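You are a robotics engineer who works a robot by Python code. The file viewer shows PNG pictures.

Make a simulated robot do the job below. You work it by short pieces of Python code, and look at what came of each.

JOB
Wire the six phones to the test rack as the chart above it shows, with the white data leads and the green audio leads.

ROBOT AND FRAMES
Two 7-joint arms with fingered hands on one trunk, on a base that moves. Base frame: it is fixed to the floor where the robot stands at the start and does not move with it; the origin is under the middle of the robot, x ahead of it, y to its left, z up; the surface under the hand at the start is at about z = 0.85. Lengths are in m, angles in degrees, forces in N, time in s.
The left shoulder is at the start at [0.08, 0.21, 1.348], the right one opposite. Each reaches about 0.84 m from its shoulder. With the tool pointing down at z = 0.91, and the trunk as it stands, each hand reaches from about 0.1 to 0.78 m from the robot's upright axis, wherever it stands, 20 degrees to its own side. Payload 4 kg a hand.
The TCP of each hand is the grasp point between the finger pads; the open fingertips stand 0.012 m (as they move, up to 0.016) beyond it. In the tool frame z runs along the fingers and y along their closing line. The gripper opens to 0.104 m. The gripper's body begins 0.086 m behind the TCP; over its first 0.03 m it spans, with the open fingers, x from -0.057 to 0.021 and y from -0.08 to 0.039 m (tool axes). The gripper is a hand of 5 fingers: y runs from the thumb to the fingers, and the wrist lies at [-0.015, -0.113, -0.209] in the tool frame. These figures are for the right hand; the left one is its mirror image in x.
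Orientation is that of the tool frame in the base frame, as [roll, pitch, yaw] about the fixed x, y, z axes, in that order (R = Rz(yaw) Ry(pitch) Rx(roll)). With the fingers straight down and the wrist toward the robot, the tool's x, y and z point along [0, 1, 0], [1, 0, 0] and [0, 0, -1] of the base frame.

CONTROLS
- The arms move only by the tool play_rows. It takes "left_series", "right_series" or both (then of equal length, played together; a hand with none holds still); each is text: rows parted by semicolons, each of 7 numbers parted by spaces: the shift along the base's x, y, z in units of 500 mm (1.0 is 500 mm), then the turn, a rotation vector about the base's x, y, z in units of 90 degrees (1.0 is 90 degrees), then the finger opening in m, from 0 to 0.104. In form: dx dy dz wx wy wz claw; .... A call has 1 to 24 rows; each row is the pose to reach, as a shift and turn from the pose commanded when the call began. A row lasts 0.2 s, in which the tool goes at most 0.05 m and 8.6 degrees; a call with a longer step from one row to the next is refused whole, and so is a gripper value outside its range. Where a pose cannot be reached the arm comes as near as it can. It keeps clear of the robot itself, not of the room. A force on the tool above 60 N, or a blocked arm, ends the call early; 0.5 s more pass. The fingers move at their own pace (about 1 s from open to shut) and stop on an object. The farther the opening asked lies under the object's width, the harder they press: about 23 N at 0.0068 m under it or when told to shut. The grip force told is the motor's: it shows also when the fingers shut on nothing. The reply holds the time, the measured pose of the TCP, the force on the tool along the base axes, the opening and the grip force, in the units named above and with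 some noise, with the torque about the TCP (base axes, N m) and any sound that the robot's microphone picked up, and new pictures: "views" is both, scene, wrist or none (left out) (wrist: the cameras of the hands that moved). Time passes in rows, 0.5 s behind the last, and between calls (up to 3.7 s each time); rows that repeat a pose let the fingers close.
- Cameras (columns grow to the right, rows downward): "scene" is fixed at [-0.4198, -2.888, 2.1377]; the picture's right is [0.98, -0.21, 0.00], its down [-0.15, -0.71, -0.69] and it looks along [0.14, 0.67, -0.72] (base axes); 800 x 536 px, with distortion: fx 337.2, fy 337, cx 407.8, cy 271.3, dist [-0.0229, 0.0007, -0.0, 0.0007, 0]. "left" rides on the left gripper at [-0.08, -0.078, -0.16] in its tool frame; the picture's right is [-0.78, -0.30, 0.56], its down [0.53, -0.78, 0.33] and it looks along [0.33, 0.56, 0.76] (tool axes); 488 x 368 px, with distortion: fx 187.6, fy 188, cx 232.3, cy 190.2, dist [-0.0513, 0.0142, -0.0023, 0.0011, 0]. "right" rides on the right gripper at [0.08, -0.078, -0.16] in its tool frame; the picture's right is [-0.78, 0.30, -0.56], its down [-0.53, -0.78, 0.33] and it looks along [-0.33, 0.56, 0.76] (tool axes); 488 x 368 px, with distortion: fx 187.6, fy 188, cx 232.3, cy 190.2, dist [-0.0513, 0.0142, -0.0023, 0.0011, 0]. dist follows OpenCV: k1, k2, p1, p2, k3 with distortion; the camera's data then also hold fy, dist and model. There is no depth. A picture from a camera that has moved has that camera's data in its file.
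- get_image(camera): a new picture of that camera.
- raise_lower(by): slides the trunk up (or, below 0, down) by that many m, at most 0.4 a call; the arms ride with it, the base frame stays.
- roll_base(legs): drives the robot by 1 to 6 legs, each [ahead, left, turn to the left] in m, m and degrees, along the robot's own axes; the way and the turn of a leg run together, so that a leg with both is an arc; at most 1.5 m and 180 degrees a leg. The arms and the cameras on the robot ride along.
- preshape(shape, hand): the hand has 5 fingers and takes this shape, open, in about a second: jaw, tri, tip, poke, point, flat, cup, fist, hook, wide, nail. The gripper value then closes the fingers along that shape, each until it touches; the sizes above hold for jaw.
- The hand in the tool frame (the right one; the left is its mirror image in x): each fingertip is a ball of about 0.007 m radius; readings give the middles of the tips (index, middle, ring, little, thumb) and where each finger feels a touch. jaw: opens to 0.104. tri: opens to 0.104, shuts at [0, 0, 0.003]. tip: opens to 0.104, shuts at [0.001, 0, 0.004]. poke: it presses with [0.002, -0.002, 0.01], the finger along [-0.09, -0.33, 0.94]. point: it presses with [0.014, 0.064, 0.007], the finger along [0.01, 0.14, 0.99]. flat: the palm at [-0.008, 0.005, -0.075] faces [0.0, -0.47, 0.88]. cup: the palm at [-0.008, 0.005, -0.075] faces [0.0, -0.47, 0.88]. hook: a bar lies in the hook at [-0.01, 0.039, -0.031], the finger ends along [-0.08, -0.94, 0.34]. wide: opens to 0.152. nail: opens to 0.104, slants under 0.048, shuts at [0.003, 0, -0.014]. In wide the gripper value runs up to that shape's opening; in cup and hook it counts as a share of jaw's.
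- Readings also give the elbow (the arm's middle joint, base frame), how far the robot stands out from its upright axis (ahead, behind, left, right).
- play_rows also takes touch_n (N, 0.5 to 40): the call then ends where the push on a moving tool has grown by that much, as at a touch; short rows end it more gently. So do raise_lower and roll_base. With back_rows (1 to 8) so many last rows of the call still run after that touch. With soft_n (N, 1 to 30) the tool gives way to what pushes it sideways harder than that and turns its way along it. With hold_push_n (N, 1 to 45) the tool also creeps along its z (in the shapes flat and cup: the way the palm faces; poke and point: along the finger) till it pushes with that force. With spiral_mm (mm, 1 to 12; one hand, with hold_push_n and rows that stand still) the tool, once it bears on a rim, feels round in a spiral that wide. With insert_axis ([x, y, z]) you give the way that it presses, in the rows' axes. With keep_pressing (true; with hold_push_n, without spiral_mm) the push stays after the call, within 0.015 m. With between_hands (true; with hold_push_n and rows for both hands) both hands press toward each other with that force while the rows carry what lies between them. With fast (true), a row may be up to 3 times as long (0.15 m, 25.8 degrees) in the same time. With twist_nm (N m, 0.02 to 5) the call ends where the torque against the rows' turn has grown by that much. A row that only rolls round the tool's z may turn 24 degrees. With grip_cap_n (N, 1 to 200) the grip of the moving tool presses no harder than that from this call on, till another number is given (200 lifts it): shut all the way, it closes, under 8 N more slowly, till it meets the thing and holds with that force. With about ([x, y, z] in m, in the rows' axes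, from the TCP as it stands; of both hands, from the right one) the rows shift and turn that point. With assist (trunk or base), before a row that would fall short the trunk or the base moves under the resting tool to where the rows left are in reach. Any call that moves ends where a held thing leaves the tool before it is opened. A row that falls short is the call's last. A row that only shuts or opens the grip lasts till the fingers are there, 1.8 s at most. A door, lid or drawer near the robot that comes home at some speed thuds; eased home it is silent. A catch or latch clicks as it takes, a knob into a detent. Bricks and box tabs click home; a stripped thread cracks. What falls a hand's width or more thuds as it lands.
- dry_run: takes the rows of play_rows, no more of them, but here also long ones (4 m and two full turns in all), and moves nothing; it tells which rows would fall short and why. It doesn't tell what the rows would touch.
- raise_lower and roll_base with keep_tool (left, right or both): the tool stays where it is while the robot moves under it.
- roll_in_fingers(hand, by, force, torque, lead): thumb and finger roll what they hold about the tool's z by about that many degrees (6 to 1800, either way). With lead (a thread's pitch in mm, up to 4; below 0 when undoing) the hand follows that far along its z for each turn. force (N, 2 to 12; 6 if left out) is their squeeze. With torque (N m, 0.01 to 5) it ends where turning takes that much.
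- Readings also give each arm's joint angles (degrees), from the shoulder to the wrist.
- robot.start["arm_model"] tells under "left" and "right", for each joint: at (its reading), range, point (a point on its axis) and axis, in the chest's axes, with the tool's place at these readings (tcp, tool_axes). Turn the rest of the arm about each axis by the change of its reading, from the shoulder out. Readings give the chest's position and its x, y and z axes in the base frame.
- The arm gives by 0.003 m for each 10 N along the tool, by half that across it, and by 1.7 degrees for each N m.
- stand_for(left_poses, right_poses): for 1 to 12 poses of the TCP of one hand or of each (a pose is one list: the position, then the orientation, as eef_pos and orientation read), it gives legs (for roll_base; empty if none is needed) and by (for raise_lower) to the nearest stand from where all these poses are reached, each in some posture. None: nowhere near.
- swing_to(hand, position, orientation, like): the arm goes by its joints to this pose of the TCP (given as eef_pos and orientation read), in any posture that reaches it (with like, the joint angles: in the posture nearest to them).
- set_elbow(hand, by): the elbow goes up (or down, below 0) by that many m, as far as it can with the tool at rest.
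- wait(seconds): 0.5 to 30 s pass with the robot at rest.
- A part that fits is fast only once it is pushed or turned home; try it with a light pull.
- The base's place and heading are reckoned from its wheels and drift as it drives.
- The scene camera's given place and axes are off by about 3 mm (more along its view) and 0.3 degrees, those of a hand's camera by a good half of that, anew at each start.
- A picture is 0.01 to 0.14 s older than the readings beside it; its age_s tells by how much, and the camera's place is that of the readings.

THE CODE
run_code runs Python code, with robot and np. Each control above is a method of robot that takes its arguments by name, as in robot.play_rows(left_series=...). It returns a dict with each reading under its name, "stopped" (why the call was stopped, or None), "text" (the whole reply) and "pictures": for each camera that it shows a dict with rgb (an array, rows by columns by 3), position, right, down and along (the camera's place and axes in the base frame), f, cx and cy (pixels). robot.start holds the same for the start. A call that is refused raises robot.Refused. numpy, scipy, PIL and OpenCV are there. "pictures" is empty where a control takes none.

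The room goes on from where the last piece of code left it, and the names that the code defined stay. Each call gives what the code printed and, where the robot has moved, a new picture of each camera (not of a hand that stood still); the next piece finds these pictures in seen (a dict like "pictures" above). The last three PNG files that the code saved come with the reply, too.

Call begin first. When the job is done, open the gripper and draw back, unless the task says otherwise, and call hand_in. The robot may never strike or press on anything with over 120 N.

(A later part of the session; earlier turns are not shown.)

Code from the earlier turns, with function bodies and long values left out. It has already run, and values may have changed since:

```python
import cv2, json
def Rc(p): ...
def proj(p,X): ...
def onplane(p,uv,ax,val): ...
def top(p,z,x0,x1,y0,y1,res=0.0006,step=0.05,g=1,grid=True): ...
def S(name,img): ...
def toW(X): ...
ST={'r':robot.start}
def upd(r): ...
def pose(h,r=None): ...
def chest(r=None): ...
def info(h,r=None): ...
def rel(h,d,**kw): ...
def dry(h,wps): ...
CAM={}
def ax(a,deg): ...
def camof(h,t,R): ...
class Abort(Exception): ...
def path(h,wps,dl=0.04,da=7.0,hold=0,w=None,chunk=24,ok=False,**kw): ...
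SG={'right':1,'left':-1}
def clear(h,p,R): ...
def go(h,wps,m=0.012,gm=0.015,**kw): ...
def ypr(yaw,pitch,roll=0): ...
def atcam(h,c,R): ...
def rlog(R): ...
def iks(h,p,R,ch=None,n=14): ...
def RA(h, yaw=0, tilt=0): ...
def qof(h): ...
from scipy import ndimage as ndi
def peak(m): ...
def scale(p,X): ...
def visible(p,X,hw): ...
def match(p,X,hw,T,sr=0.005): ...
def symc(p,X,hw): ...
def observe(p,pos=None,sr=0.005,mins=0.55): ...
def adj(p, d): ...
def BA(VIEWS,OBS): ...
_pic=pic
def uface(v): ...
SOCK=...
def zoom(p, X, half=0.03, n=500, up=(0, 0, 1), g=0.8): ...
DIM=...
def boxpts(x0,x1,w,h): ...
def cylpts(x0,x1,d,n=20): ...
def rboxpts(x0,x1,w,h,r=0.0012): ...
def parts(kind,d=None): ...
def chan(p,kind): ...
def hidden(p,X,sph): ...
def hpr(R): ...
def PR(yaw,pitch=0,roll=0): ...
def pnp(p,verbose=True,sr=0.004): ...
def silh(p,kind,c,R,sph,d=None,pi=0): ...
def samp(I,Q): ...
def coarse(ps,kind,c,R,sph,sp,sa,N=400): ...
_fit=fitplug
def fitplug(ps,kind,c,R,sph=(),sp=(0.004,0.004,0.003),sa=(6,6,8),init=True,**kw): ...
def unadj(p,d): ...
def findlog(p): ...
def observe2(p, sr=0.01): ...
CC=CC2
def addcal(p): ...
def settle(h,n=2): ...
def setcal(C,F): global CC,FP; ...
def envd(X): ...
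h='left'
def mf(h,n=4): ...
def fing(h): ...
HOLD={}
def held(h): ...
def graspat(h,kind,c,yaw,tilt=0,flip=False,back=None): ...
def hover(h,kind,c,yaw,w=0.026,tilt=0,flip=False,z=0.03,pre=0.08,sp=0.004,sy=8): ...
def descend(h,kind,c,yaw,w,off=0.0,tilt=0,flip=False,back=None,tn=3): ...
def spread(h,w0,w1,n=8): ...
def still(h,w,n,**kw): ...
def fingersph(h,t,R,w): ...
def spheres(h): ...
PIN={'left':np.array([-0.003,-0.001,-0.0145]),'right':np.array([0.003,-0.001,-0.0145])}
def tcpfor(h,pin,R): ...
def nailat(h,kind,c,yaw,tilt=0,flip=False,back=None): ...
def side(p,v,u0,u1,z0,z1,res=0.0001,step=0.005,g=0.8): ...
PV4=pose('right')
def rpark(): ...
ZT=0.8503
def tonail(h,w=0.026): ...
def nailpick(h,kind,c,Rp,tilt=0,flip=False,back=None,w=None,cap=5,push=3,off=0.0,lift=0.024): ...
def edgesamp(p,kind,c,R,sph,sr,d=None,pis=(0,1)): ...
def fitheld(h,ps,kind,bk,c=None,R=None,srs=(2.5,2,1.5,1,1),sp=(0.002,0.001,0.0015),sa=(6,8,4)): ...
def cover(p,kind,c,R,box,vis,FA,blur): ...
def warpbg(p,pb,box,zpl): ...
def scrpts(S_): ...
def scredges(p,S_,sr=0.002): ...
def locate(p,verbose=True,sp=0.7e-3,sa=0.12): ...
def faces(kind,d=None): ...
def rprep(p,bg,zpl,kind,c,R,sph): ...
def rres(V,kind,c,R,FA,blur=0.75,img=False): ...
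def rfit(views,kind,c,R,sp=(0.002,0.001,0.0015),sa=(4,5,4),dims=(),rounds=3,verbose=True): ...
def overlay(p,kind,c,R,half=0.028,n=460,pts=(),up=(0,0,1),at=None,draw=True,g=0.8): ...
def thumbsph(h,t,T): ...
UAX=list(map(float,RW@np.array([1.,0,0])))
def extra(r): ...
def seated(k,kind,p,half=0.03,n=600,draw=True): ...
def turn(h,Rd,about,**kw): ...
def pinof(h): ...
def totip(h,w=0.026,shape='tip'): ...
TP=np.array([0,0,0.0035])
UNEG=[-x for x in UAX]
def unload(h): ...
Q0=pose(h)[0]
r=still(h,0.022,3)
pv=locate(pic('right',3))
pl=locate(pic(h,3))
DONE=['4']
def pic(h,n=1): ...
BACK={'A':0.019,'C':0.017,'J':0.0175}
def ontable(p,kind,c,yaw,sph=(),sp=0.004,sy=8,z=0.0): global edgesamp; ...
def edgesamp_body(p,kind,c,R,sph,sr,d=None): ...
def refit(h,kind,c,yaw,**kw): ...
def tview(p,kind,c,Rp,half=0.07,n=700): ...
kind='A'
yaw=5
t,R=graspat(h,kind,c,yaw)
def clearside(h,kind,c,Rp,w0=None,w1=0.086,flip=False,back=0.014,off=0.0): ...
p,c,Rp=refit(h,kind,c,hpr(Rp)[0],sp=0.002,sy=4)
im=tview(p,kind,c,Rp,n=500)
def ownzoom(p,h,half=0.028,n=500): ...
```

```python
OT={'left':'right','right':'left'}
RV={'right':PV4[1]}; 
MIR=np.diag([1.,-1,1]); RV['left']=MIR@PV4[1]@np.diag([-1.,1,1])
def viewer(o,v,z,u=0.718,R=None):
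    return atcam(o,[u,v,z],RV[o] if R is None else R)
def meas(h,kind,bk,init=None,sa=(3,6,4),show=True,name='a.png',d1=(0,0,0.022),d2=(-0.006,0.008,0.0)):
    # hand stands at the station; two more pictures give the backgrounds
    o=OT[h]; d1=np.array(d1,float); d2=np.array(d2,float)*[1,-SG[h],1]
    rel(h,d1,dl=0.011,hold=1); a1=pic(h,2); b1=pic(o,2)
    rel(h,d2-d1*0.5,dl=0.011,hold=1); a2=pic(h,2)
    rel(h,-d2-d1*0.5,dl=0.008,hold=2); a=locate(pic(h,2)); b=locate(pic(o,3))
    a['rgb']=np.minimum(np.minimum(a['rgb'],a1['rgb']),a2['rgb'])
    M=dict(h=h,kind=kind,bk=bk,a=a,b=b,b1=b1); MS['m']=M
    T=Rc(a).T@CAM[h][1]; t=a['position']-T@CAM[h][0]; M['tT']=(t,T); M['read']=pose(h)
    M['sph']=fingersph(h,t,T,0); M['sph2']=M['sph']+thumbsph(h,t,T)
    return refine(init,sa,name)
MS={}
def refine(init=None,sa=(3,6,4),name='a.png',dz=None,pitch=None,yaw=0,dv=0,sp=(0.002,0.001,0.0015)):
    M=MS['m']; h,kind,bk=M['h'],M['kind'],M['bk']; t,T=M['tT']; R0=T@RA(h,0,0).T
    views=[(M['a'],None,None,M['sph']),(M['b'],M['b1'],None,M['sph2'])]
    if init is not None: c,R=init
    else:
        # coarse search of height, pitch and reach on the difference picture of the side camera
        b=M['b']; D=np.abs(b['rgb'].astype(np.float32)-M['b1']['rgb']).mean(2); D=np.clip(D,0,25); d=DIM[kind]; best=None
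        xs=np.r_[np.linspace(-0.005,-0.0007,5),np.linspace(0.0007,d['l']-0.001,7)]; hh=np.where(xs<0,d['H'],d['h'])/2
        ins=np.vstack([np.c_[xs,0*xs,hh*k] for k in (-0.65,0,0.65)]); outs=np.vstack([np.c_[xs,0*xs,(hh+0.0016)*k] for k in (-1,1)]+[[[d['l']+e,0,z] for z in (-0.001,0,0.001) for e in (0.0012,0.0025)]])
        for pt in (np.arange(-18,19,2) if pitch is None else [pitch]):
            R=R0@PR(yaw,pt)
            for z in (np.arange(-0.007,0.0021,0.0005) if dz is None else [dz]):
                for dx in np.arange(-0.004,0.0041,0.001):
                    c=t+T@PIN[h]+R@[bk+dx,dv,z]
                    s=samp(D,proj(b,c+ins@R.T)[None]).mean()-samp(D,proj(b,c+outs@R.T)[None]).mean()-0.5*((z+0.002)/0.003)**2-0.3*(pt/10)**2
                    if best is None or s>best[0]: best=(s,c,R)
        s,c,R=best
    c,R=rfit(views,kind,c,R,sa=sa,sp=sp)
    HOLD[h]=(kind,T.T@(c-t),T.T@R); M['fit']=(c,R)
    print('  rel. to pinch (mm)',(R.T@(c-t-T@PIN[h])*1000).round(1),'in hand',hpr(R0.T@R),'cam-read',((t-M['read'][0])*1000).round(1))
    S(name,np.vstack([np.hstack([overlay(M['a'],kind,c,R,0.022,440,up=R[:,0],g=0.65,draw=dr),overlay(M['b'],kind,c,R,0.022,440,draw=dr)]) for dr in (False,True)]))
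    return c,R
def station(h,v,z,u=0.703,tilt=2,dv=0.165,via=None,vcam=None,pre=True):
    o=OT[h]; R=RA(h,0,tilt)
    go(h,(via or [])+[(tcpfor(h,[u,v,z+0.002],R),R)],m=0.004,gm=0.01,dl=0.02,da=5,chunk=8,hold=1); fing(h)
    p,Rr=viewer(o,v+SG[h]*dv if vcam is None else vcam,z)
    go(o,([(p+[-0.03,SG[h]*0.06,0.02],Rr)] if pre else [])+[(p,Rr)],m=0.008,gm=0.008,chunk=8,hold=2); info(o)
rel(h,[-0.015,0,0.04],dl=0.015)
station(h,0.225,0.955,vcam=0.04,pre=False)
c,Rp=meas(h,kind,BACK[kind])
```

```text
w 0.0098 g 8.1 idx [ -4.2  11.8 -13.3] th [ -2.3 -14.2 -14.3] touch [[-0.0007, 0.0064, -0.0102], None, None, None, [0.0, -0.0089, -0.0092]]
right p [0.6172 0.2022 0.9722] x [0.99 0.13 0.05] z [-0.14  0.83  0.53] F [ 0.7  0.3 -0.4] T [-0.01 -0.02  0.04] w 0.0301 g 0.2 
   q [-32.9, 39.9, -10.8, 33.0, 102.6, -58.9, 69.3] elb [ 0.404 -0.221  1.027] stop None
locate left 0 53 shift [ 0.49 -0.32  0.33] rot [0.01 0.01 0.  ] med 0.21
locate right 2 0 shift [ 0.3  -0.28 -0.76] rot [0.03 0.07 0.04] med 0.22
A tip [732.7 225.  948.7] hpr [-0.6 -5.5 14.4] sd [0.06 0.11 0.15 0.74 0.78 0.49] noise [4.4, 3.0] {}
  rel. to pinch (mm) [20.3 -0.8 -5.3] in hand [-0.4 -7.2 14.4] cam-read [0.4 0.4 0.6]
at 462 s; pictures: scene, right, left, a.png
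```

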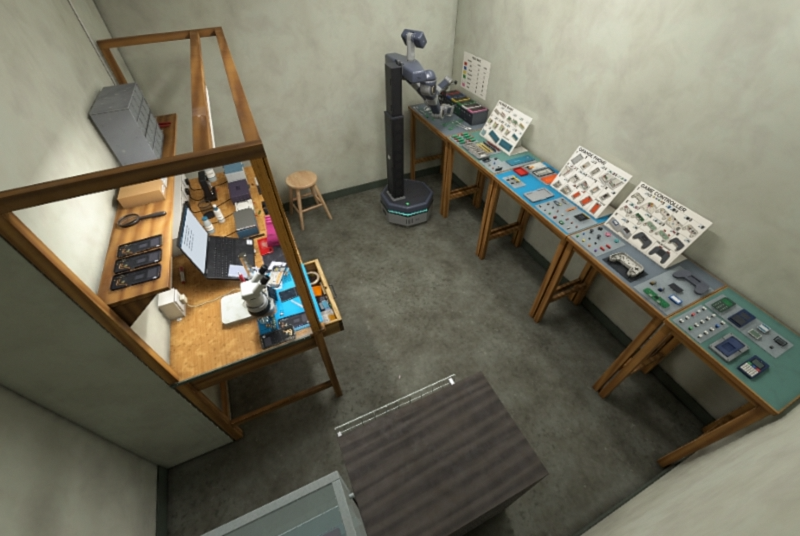

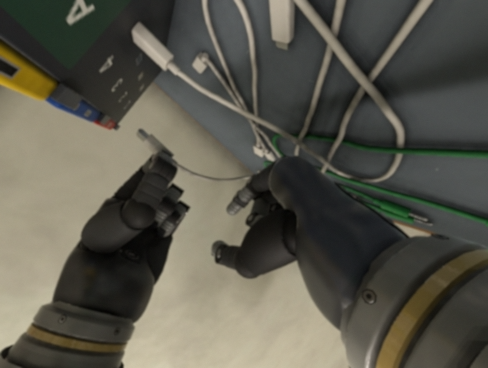

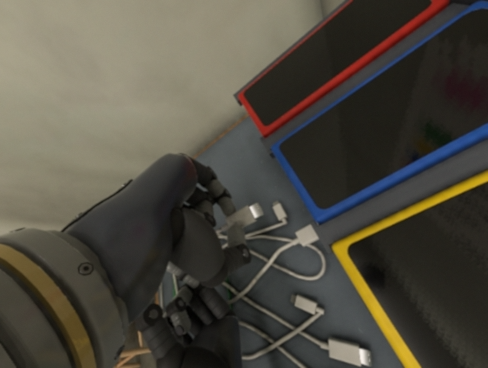

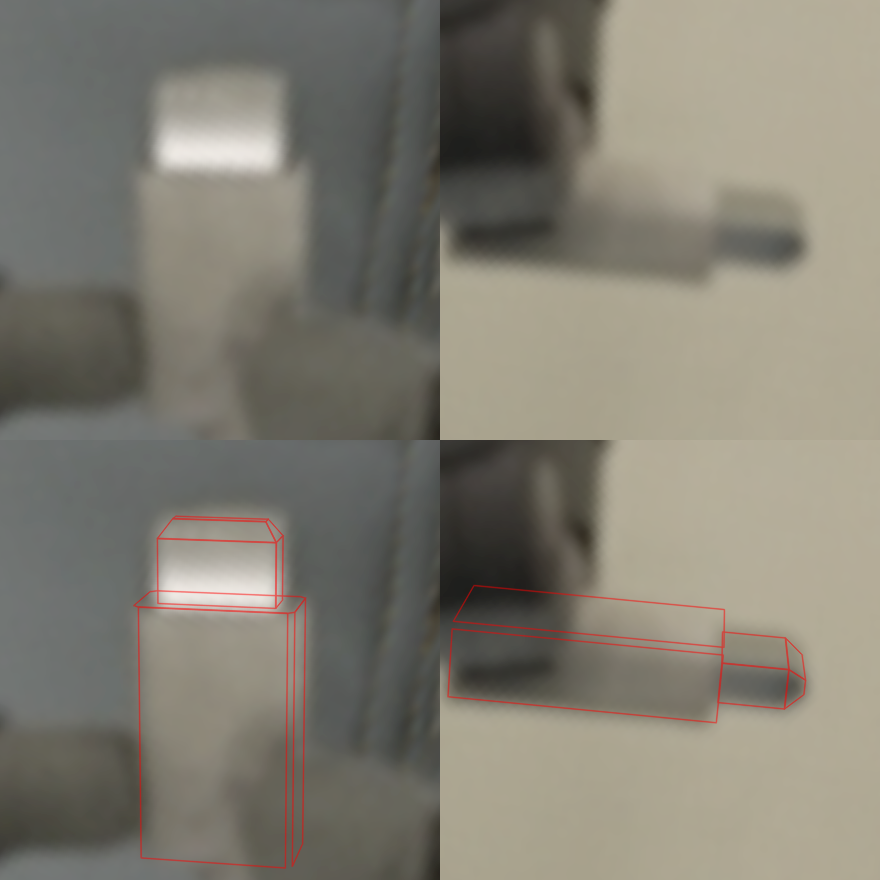

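```python
def handcam(h,verbose=False):
    a=locate(pic(h,2),verbose); T=Rc(a).T@CAM[h][1]; return a,a['position']-T@CAM[h][0],T
def ownshift(h,a):
    M=MS['m']; c,R=M['fit']; d=DIM[M['kind']]; a0=M['a']
    out=[]
    for X in (c+R[:,0]*(d['l']*0.3),c-R[:,0]*0.009):
        uv=proj(a0,X); g=np.stack(np.meshgrid(np.arange(-9,9.1,0.25),np.arange(-9,9.1,0.25)),-1)+uv; G=np.stack(np.meshgrid(np.arange(-13,13.1,0.25),np.arange(-13,13.1,0.25)),-1)+uv
        f=lambda p:chan(p,M['kind']) if M['kind']=='J' else np.sqrt(p['rgb'].astype(np.float32).mean(2))
        k=peak(cv2.matchTemplate(samp(f(a),G),samp(f(a0),g),cv2.TM_CCOEFF_NORMED)); out.append(None if k is None else (round(k[0]/4,1),round(k[1]/4,1),round(float(k[2]),2)))
    return out
def tipof(h,t,T):
    k,cl,Rl=HOLD[h]; R=T@Rl; return t+T@cl+R[:,0]*DIM[k]['l'],R
def lineup(h,k,stand=0.03,Rgoal=None,m=0.002,gm=0.005,fix=True):
    kind,cl,Rl=HOLD[h]; Rg=PR(0.1) if Rgoal is None else Rgoal
    T=Rg@Rl.T; tipl=cl+Rl[:,0]*DIM[kind]['l']; goal=SOCK[k]-[stand,0,0]; t=goal-T@tipl
    t0,T0=pose(h); tp0=t0+T0@tipl
    mid=np.array([min(tp0[0],goal[0]),goal[1],max(tp0[2],goal[2])])
    go(h,[(mid-T@tipl,T),(t,T)],m=m,gm=gm,dl=0.012,da=4,chunk=12,hold=2)
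    for i in range(2):
        a,t1,T1=handcam(h); tp,R=tipof(h,t1,T1); e=goal-tp
        print('tip error',(-e*1000).round(1),'hpr',hpr(Rg.T@R),'hand',hpr(T1@RA(h,0,0).T),'own shift',ownshift(h,a))
        if np.abs(e[1:]).max()<0.0005 or not fix or i==1: break
        rel(h,[0,e[1],e[2]],dl=0.002,hold=2)
    fing(h); MS['err']=e; MS['k']=k; MS['stand']=stand; return a
a=lineup(h,'3')
S('a.png',np.hstack([ownzoom(MS['m']['a'],h),ownzoom(a,h),zoom(pic('right',3),SOCK['3']-[0.035,0,0],0.045,500)['rgb']]))
```

```text
tip error [0.1 0.6 0.2] hpr [-0.   0.3 -0.1] hand [  2.3   7.1 -14.6] own shift [(np.float64(-3.2), np.float64(3.1), 0.72), None]
tip error [0.5 0.6 0.5] hpr [-0.   0.2 -0.1] hand [  2.3   7.1 -14.6] own shift [(np.float64(-3.4), np.float64(2.9), 0.72), None]
  w 0.0094 g 8.1 idx [ -3.1  10.3 -12.7] th [ -3.1 -14.9 -14.4] touch [[-0.0011, 0.0064, -0.0115], None, None, None, [0.0006, -0.0095, -0.009]]
at 465 s; pictures: scene, left, a.png
```

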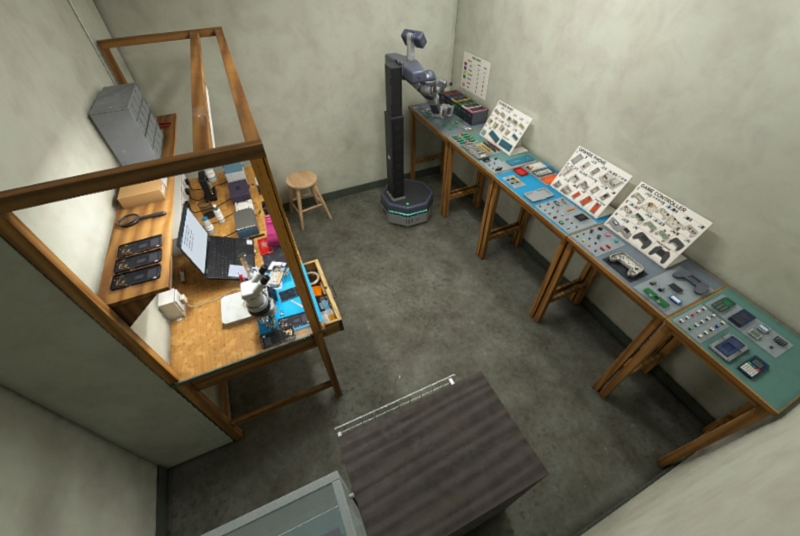

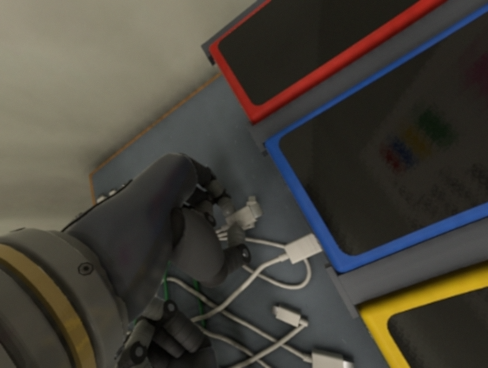

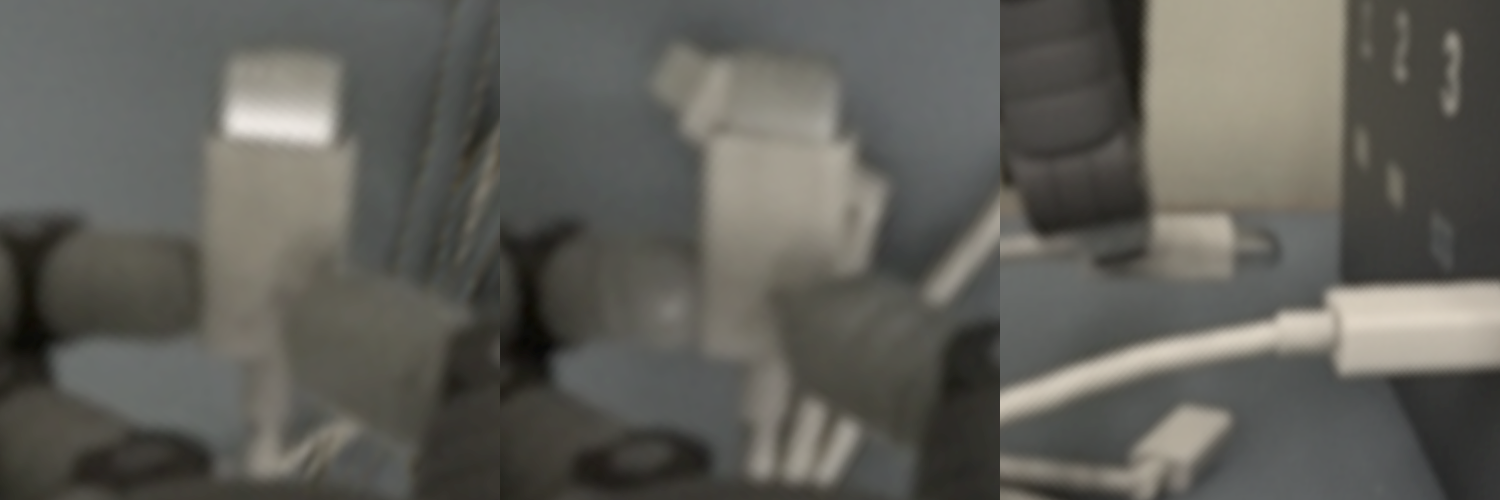

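```python
def depth(h):
    a,t,T=handcam(h); tp,R=tipof(h,t,T); return (tp-SOCK[MS['k']])*1000
def sview(k,kind,o=None,n=450,half=0.03,draw=True): return seated(k,kind,pic(o or OT[h],2),half,n,draw)
def engage(h,tn=2.5,pn=4.5):
    e=MS['err']; d=MS['stand']+e[0]-0.004
    r=rel(h,[d,e[1]*0.7,e[2]*0.7],dl=0.004,touch_n=3,ok=True,hold=1); print('before',depth(h).round(1))
    if r['stopped']: raise Abort('touched early')
    r=rel(h,[0.010,0,0],dl=0.0008,touch_n=tn,ok=True); print('touch',depth(h).round(1),extra(r))
    r=still(h,0.0,7,hold_push_n=pn,insert_axis=UAX); D=depth(h); print('push',D.round(1),toW(r[h+'_mean force']).round(1),extra(r)); fing(h)
    return D
def home(h,steps=(8,10,11,11),cap=None,lim=None,n=4):
    kind=HOLD[h][0]; lim=lim or DIM[kind]['l']*1000+6
    if cap: still(h,0.0,2,grip_cap_n=cap); fing(h)
    for pn in steps:
        r=still(h,0.0,n,hold_push_n=pn,insert_axis=UAX); D=depth(h); print(pn,r['stopped'],D.round(1),toW(r[h+'_mean force']).round(1),extra(r))
        if 'snap' in str(extra(r)): fing(h); return True
        if r['stopped'] or D[0]>lim: break
    fing(h); return False
D=engage(h); ims=[sview('3',kind)]
if D[0]>2.2:
    ok=home(h,cap=12); ims.append(sview('3',kind))
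S('a.png',np.hstack(ims))
```

```text
before [-3.8 -0.1  0.2]
STOPPED stopped in row 12 (left hand): the force on the tool changed by as much as was asked; the commanded pose now lies on the row's line, as far along as the tool got
touch [2.8 0.1 0.4] {'stopped in row 12 (left hand)': "the force on the tool changed by as much as was asked; the commanded pose now lies on the row's line, as far along as the tool got"}
push [4.  0.3 0.6] [-3.2 -0.3 -0.2] {}
  w 0.0091 g 7.8 idx [ -3.3  11.3 -14.4] th [ -1.5 -13.8 -14.8] touch [[-0.0017, 0.0059, -0.011], None, None, None, [-0.002, -0.0085, -0.0094]]
  w 0.0095 g 12.2 idx [ -4.1  11.3 -14. ] th [ -3.3 -13.7 -15. ] touch [[-0.0015, 0.006, -0.0105], None, None, None, [-0.003, -0.0086, -0.0094]]
8 None [5.2 0.6 0.1] [-5.8 -0.   0.3] {}
10 None [7.2 0.7 0.1] [-7.1 -0.1 -0.1] {}
11 None [10.6  0.7  0.7] [-7.5 -0.2  0. ] {}
11 None [13.   0.7  0.5] [-7.9 -0.2 -0.2] {}
  w 0.008 g 12.0 idx [ -3.   11.7 -12.8] th [ -3.8 -13.2 -15.4] touch [[-0.0015, 0.0059, -0.0109], None, None, None, [-0.0045, -0.0091, -0.0095]]
at 476 s; pictures: scene, left, a.png
```

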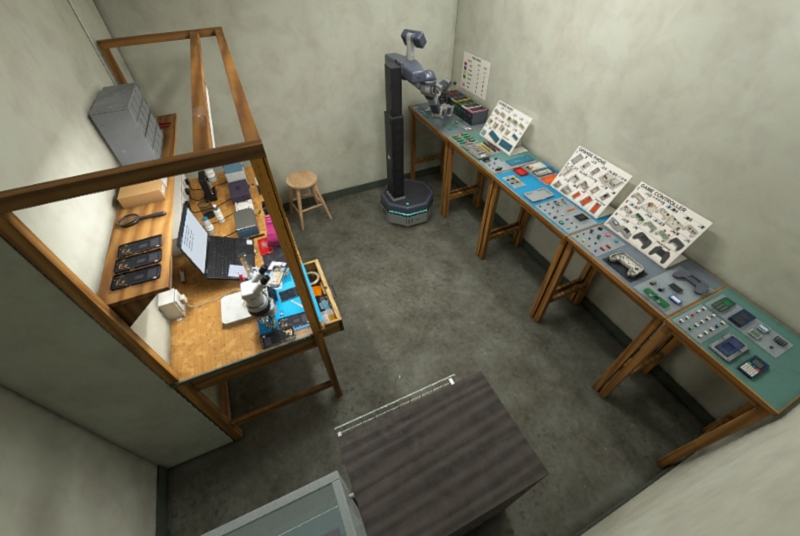

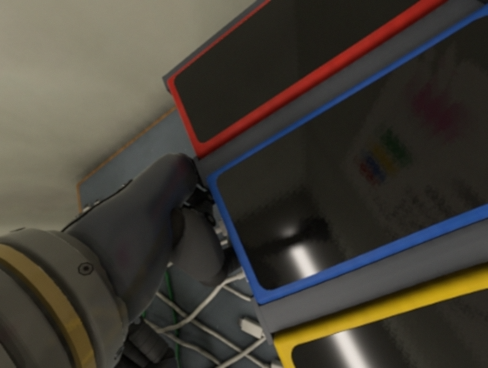

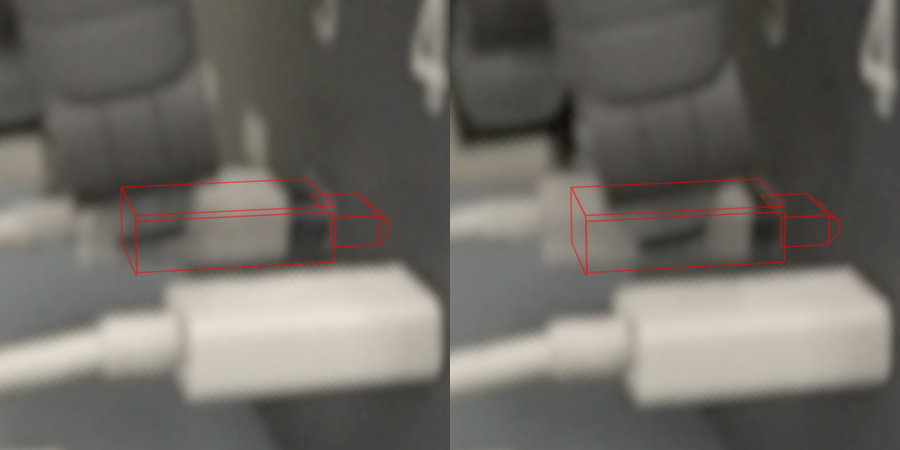

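```python
def extra(r): return {k:r[k] for k in set(r.keys())-set(robot.start.keys()) if not any(s in k for s in ('mean force','allow','_touch','so far','stopped'))}
def letgo(h,w,back=0.002,up=0.028,updir=None):
    rel(h,[-back,0,0],dl=0.001,hold=1); print('F',mf(h,3))
    r=still(h,w,3); fing(h)
    ud=np.array([0,0,1.]) if updir is None else np.asarray(updir,float)
    rel(h,ud*up+[-0.004,0,0],dl=0.007)
def tipseat(h,k,kind,gap=0.004,bk=None,tilt=20,roll=0,cap=18,w=None,off=0.0,steps=(7,10,12,13),shape='tip',look=True):
    bk=bk or {'A':0.018,'C':0.016,'J':0.016}[kind]; w=w or DIM[kind]['W']+0.008
    R=ax([1,0,0],roll)@RA(h,0,tilt); up=ax([1,0,0],roll)@np.array([0,0,1.])
    t=SOCK[k]+[-gap-bk,off,0]-R@TP
    if ST['r'][h+'_shape']!=shape:
        go(h,[(t+up*0.065+[-0.03,0,0],R)],m=0.002,gm=0.0,dl=0.015); totip(h,w,shape)
    go(h,[(t+up*0.03+[-0.008,0,0],R)],m=0.002,gm=0.0,dl=0.015,hold=2,w=w)
    a,t1,T1=handcam(h); e=(t+up*0.03+[-0.008,0,0]+R@TP)-(t1+T1@TP); print('hand error',(-e*1000).round(1))
    MS['pre']=(seated(k,kind,a,n=450),sview(k,kind) if look else None)
    rel(h,e+[0.004,0,0]-up*0.015,dl=0.006)
    r=rel(h,np.array([0.004,0,0])-up*0.015,dl=0.003,hold=2,touch_n=3,ok=True)
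    if r['stopped']: raise Abort('touched on the way down')
    still(h,0.0,2,grip_cap_n=5); fing(h)
    still(h,0.0,2,grip_cap_n=11); still(h,0.0,2,grip_cap_n=cap); fing(h)
    Q0=pose(h)[0]; ok=False
    for pn in steps:
        r=still(h,0.0,4,hold_push_n=pn,insert_axis=UAX); d=(pose(h)[0]-Q0)*1000; print(pn,r['stopped'],d.round(1),toW(r[h+'_mean force']).round(1),extra(r))
        if 'snap' in str(extra(r)): ok=True; break
        if r['stopped'] or d[0]>gap*1000+6: break
    fing(h); return ok
def finish(h,k,kind,w=None,roll=0,name='a.png',pull=True):
    up=ax([1,0,0],roll)@np.array([0,0,1.])
    rel(h,[-0.002,0,0],dl=0.001,hold=1)
    if pull:
        Q0=pose(h)[0]; r=still(h,0.0,5,hold_push_n=2,insert_axis=UNEG); print('pull',((pose(h)[0]-Q0)*1000).round(1),toW(r[h+'_mean force']).round(1),extra(r))
    r=still(h,w or DIM[kind]['W']+0.006,3); print(extra(r))
    rel(h,up*0.025+[-0.005,0,0],dl=0.006); rel(h,up*0.02+[-0.035,0,0.005],dl=0.015,hold=2)
    pv=locate(pic(OT[h],3),False); pl=locate(pic(h,3),False)
    S(name,np.hstack([seated(k,kind,p,n=450) for p in (pv,pl)]+[x for x in MS.get('pre',()) if x is not None][:1]))
letgo(h,0.021)
ok=tipseat(h,'3',kind)
if ok: finish(h,'3',kind); DONE.append('3')
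else: S('a.png',np.hstack(MS['pre']+(sview('3',kind),)))
```

```text
F [-4.49 -0.2  -0.11]
  w 0.0199 g 0.2 idx [ -3.3  18.6 -13. ] th [ -2.2 -18.6 -15.5] touch None
hand error [ 1.3 -0.9  0.9]
  w 0.0092 g 5.1 idx [-0.4 11.3  3.7] th [ -0.1 -13.6   2.5] touch [[0.0004, 0.0064, 0.0039], None, None, None, [-0.0002, -0.0088, 0.0027]]
  w 0.0085 g 18.2 idx [-1.2 10.7  3.9] th [ -0.4 -12.8   3.2] touch [[-0.001, 0.0079, 0.0043], None, None, None, [0.0002, -0.0079, 0.003]]
7 None [ 1.7  1.3 -1.3] [-4.1  0.2 -0.4] {}
10 None [ 3.9  2.4 -1.8] [-7.6  0.4  0. ] {}
12 None [ 4.   2.1 -2.7] [-10.2  -0.5  -0.2] {}
13 None [ 6.1  1.1 -1.1] [-10.1  -0.7   0.2] {'heard': 'snap'}
  w 0.008 g 17.7 idx [-1.  11.4  4. ] th [  1.7 -12.7   3. ] touch [[-0.0003, 0.0085, 0.0037], None, None, None, [-0.0007, -0.0083, 0.0033]]
pull [-3.1 -1.   1.2] [-0.5 -1.9 -0.1] {}
{}
at 506 s; pictures: scene, left, a.png
```

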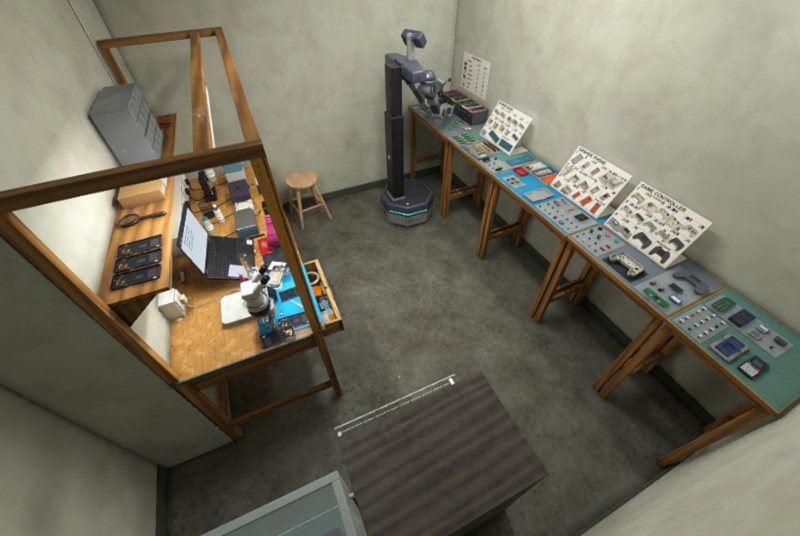

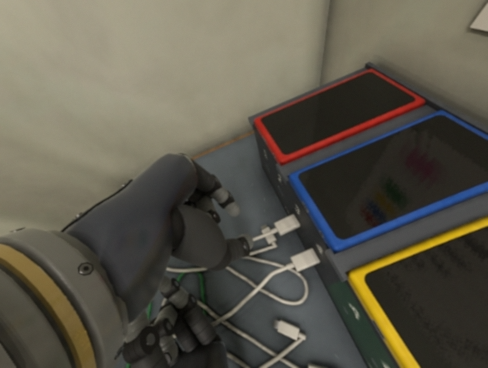

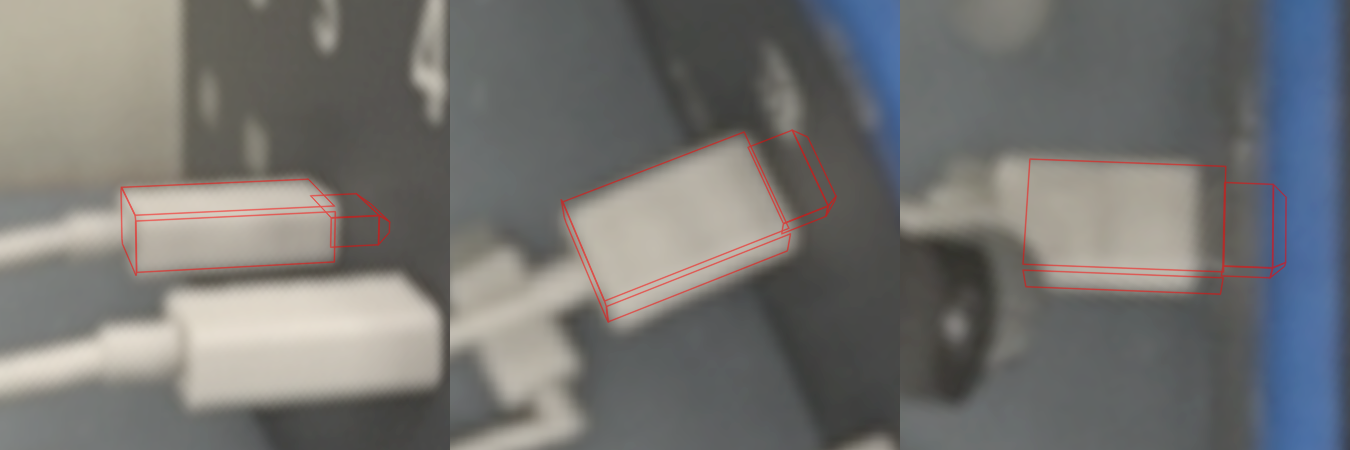

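```python
def rpark():
    p0,R0=pose('right'); go('right',[(p0+[-0.03,-0.08,0.03],None),([0.55,-0.07,1.03],None)],gm=0.0,chunk=6,m=0.005)
def survey(h,u,v,z=1.02,yaw=-40,name='a.png',box=None,res=0.00045,R=None):
    # camera above (u,v), hand hanging to the side
    R=ax([0,0,1],yaw)@ax([1,0,0],15*-SG[h]*-1*0)@RA(h,0,-0) if R is None else R
    p,R=atcam(h,[u,v,z+0.16],R)
    go(h,[(p,R)],chunk=8,hold=2,gm=0.01); a=pic(h,2); MS['sv']=a
    box=box or (0.44,0.78,v-0.3,min(v+0.33,0.48))
    S(name,top(a,ZT+0.005,*box,res,0.02,g=0.8,grid=False)); return a
rpark()
go(h,[([0.66,0.26,1.0],None)])
a=survey(h,0.60,0.24,1.0,R=ax([0,1,0],22)@ypr(10,0),box=(0.44,0.78,-0.05,0.48))
```

```text
at 515 s; pictures: scene, right, left, a.png
```

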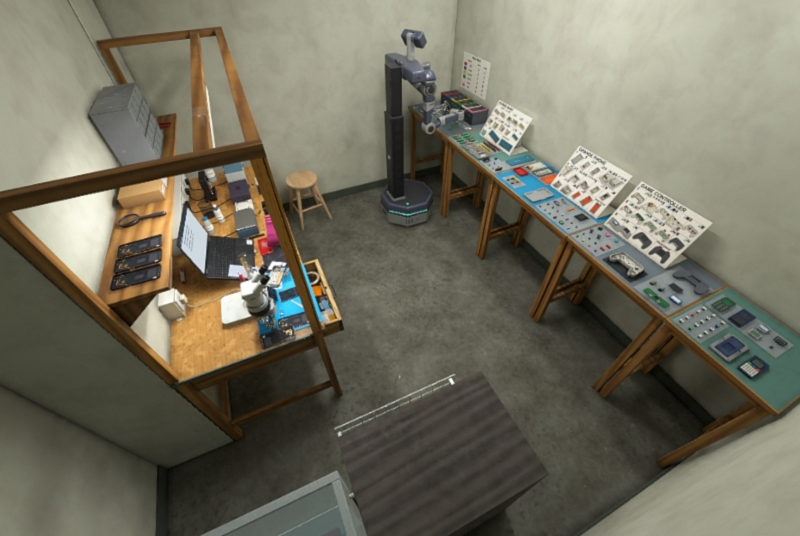

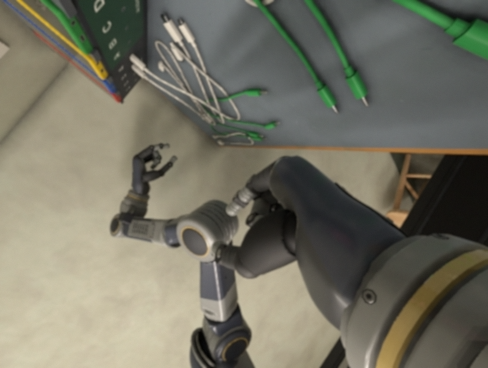

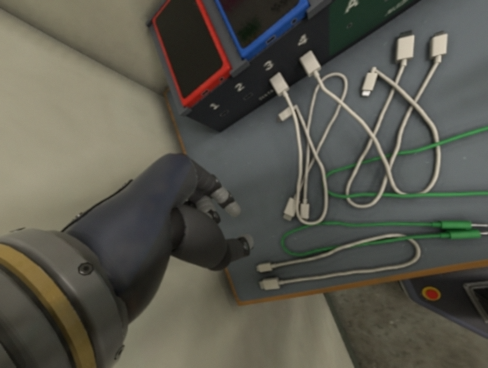

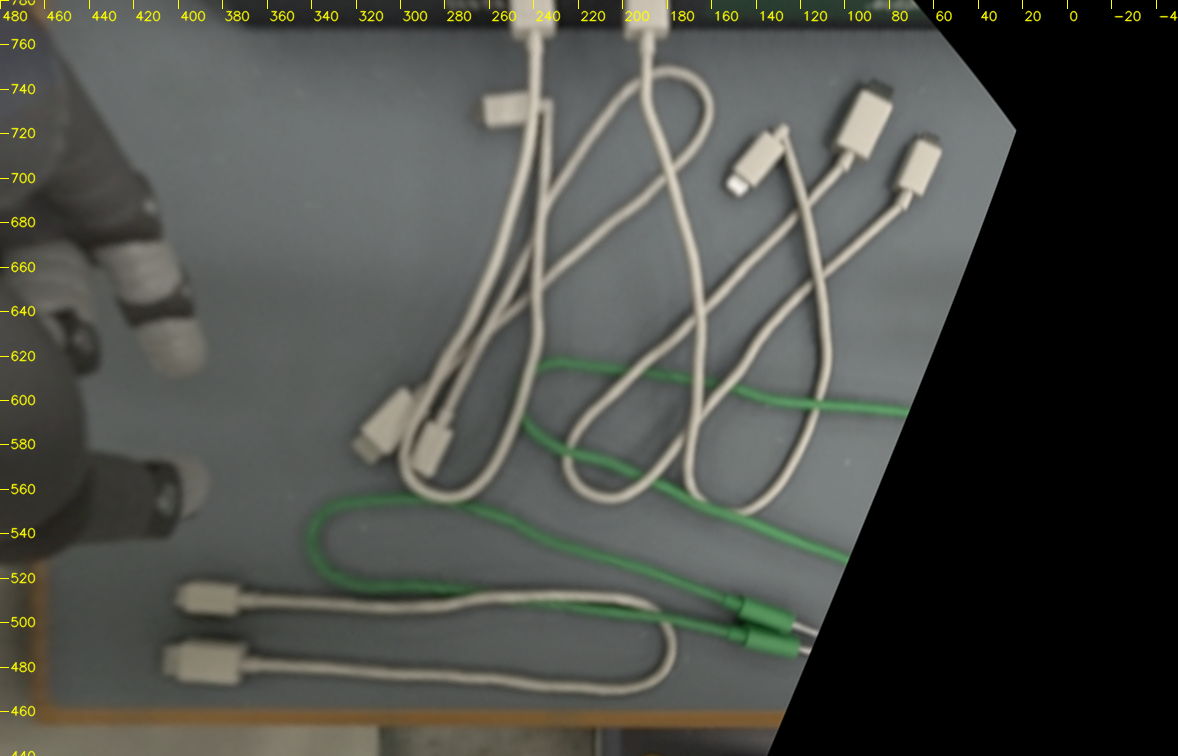

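```python
PK={'left':np.array([-0.002,-0.002,0.01]),'right':np.array([0.002,-0.002,0.01])}
def push(h,pts,R,z=0.001,tn=4,up=0.03,m=-0.02):
    pts=[np.array([p[0],p[1],ZT+z]) for p in pts]; f=lambda p:p-R@PK[h]
    if ST['r'][h+'_shape']!='poke':
        upd(robot.preshape(shape='poke',hand=h))
    go(h,[(f(pts[0]+[0,0,0.07]),R),(f(pts[0]+[0,0,0.018]),R)],m=0.003,chunk=8,hold=2)
    t,T=pose(h); e=f(pts[0]+[0,0,0.018])-t
    r=rel(h,e+[0,0,-0.018-z-0.002],dl=0.0015,touch_n=2.5,ok=True); zc=(pose(h)[0]+R@PK[h])[2]-ZT; print('touched at',round(zc*1000,1),e*1000); fing(h)
    if zc<0.0028: rel(h,[0,0,z+0.0005],hold=1)
    t0=pose(h)[0]
    r=path(h,[(t0+p-pts[0],None) for p in pts[1:]],dl=0.004,touch_n=tn,ok=True); print(mf(h,3))
    rel(h,[0,0,up],dl=0.012,hold=1)
def glance(h,u,v,half=0.09,name='a.png',n=800):
    a=pic(h,2); MS['sv']=a; im=top(a,ZT+0.005,u-half,u+half,v-half,v+half,2*half/n,0.02,g=0.75,grid=False)
    if name: S(name,im)
    return im
Rk=RA(h,-60,0)
push(h,[(0.565,0.314),(0.580,0.322),(0.595,0.330)],Rk)
rel(h,[-0.03,0.04,0.03],hold=2)
glance(h,0.61,0.31);
```

```text
STOPPED stopped in row 15 (left hand): the force on the tool changed by as much as was asked; the commanded pose now lies on the row's line, as far along as the tool got
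touched at 0.3 [-0.2902  0.9096  0.    ]
  w 0.0003 g 0.1 idx [-1.7 -0.9  2.6] th [ -5.8  -3.6 -41.3] touch [[-0.0048, 0.0028, 0.0098], None, None, None, None]
[-0.09  0.07 -0.07]
at 528 s; pictures: scene, left, a.png
```

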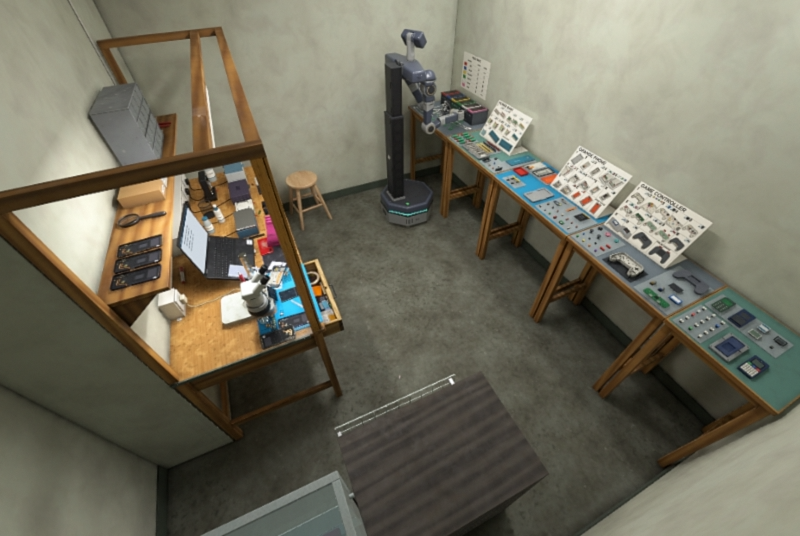

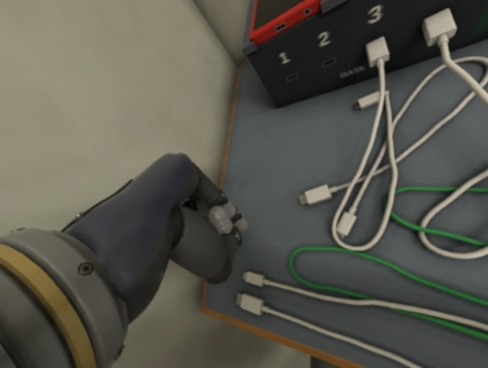

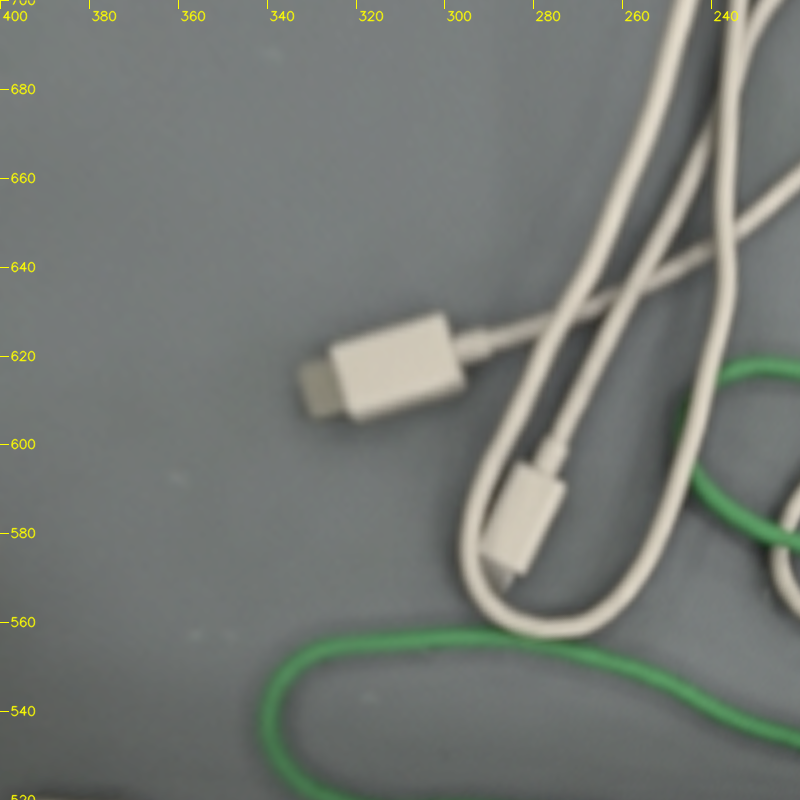

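```python
kind='A'; c,Rp=ontable(MS['sv'],kind,[0.6135,0.3235],106)
t,R=nailat(h,kind,c,hpr(Rp)[0])
print(clear(h,t,R))
wps=[([0.62,0.29,0.95],RA(h,0,0)),([0.62,0.29,0.95],RA(h,55,0)),(t+[0,0,0.06],R),(t,R)]
print(dry(h,wps)[:400])
for dz in (0,0.1,0.18):
    cc_,C=chest(); ch=(cc_+[0,0,dz],C)
    print(dz,[(round(m),q.round().astype(int).tolist(),e.round(2).tolist()) for m,q,e in iks(h,t,R,ch,10)[:4]])
```

```text
A front [614.1 323.1 854.5] ypr [106.4  -1.4  -0.3] n [67] rms [0.18] sd [0.3 0.3 0.6 1.4 3.5 1.4] 
(np.float64(-0.019), np.int64(0), 'table')
every row is in reach
left fingertips at the last pose, as now bent (base frame): [[0.539, 0.431, 0.839], [0.547, 0.422, 0.889], [0.558, 0.409, 0.897], [0.565, 0.4, 0.904], [0.54, 0.435, 0.883]]
0 [(14, [7, 69, 101, 32, 78, 101, -23], [0.54, 0.12, 1.17]), (14, [7, 69, 99, 32, -101, -101, 156], [0.54, 0.12, 1.17]), (1, [42, 70, -103, 32, 96, -103, -171], [0.46, 0.31, 1.17])]
0.1 []
0.18 []
at 528 s; pictures: scene
```

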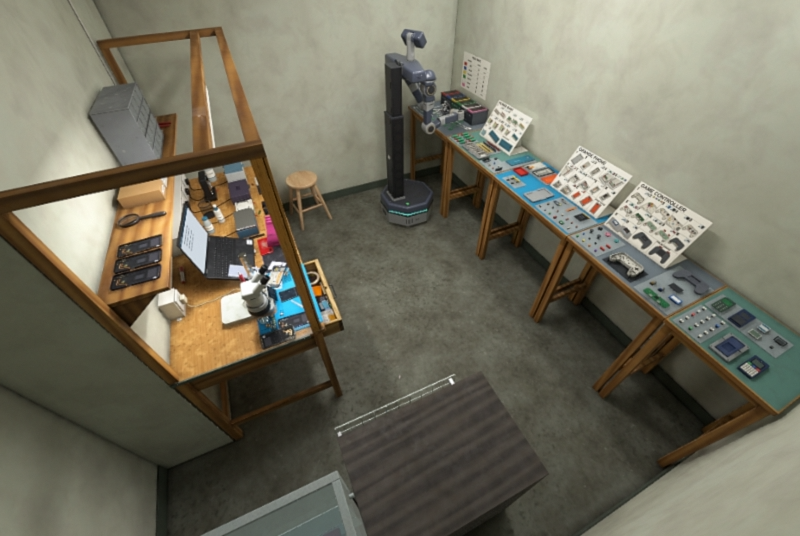

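```python
def drag(h,kind,c,Rp,moves,back=0.010,flip=False,w=None,off=0.0,cap=3):
    # moves: list of (du,dv,turn) from the start, turn about the pinch
    yaw=hpr(Rp)[0]; w=w or DIM[kind]['W']+0.007
    p1,t,R=descend(h,kind,c,yaw,w,back=back,flip=flip,off=off)
    rel(h,[0,0,0.0008],hold=2); still(h,0.0,1,grip_cap_n=cap); fing(h)
    t0,T0=pose(h)
    r=path(h,[(t0+[a,b,0],ax([0,0,1],g)@T0) for a,b,g in moves],dl=0.005,da=4,ok=True,hold=1); fing(h); print(mf(h,3))
    still(h,w+0.002,2); rel(h,[0,0,0.03],dl=0.012,hold=1)
    a,b,g=moves[-1]; pin=c-Rp[:,0]*back; Rn=PR(yaw+g)
    return pin+[a,b,0]+Rn[:,0]*back,Rn
totip(h)
t,R=graspat(h,kind,c,106,back=0.01)
go(h,[([0.62,0.29,0.95],RA(h,0,0)),([0.62,0.29,0.95],RA(h,55,0)),(t+[0,0,0.04],R)],chunk=8,hold=1); info(h)
c,Rp=drag(h,kind,c,Rp,[(-0.003,0.02,-5),(0.008,0.04,-25)])
tonail(h); p,c,Rp=refit(h,kind,c,hpr(Rp)[0],sy=12)
S('a.png',tview(p,kind,c,Rp))
```

```text
left p [0.6155 0.3128 0.9019] x [ 0.28 -0.96 -0.  ] z [-0.01  0.   -1.  ] F [0.5 0.2 0.4] T [ 0.01 -0.03 -0.05] w 0.0243 g 0.1 
   q [3.7, 69.2, 83.1, 42.3, -89.9, -111.5, 148.3] elb [0.533 0.103 1.163] stop None
STOPPED stopped in row 13 (left hand): the force on the tool changed by as much as was asked; the commanded pose now lies on the row's line, as far along as the tool got
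down: z 0.8629 dz 0.6 dxy [1.5 0.2] F [-0.04  0.07  0.13]
  w 0.0227 g 0.0 idx [ 0.4 19.   4.2] th [  0.  -19.9   2.9] touch None
  w 0.008 g 3.1 idx [ 0.2 13.2  4.6] th [  0.1 -13.8   3.2] touch [[0.0003, 0.008, 0.0071], None, None, None, [-0.0005, -0.0082, 0.0066]]
  w 0.0113 g 2.9 idx [-1.5 10.8  3. ] th [ -0.8 -11.7   2.2] touch [[0.0006, 0.0073, 0.0065], None, None, None, [0.0002, -0.0055, 0.007]]
[-0.85 -0.31  3.15]
A front [619.9 364.5 854.3] ypr [100.   -0.    0.1] n [39] rms [0.09] sd [0.5 0.5 0.6 1.4 1.4 1.3]
at 557 s; pictures: scene, left, a.png
```

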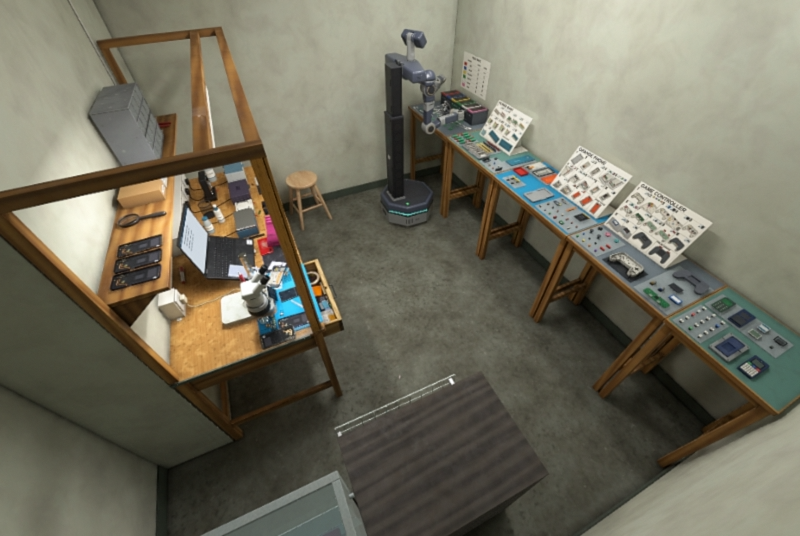

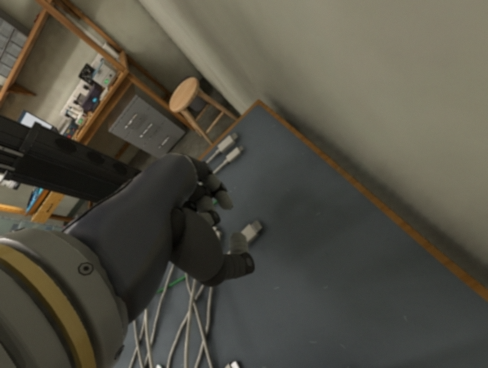

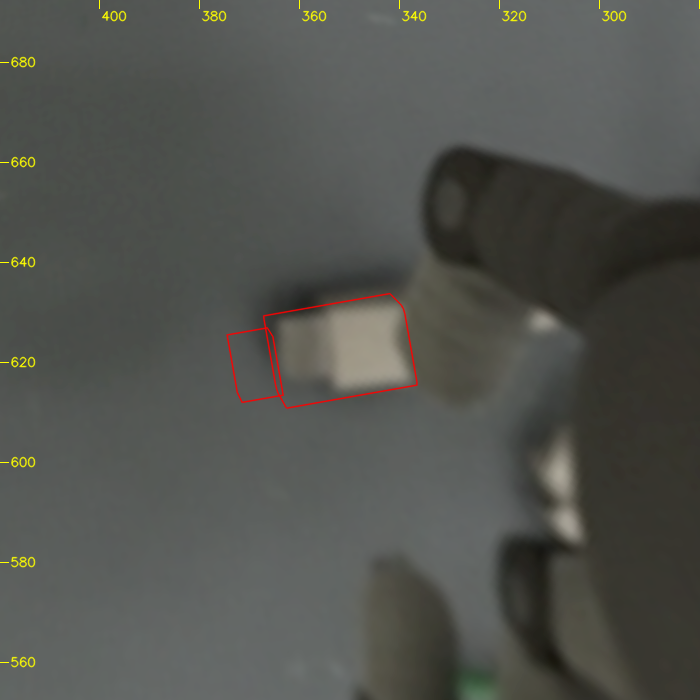

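```python
def spot(h,kind,c,yaw,flip=False,via=None,z=0.04,sp=0.004,sy=8,zt=0.0,m=0.004):
    t,R=nailat(h,kind,c,yaw,flip=flip); 
    if ST['r'][h+'_shape']!='nail': t=t+[0,0,0.018]
    t=t+R[:,0]*(-SG[h])*(0.03 if flip else 0.018)+[0,0,z]
    go(h,(via or [])+[(t,R)],chunk=8,hold=2,m=m,gm=0.005,dl=0.025)
    p,c,Rp=refit(h,kind,c,yaw,sp=sp,sy=sy,z=zt); MS['sv']=p
    return p,c,Rp
p,c,Rp=spot(h,kind,[0.623,0.354,0.854],96)
S('a.png',tview(p,kind,c,Rp))
```

```text
A front [624.3 354.5 854.4] ypr [94.6  0.1 -0. ] n [60] rms [0.24] sd [0.3 0.3 0.6 1.4 1.4 1. ]
at 558 s; pictures: scene, left, a.png
```

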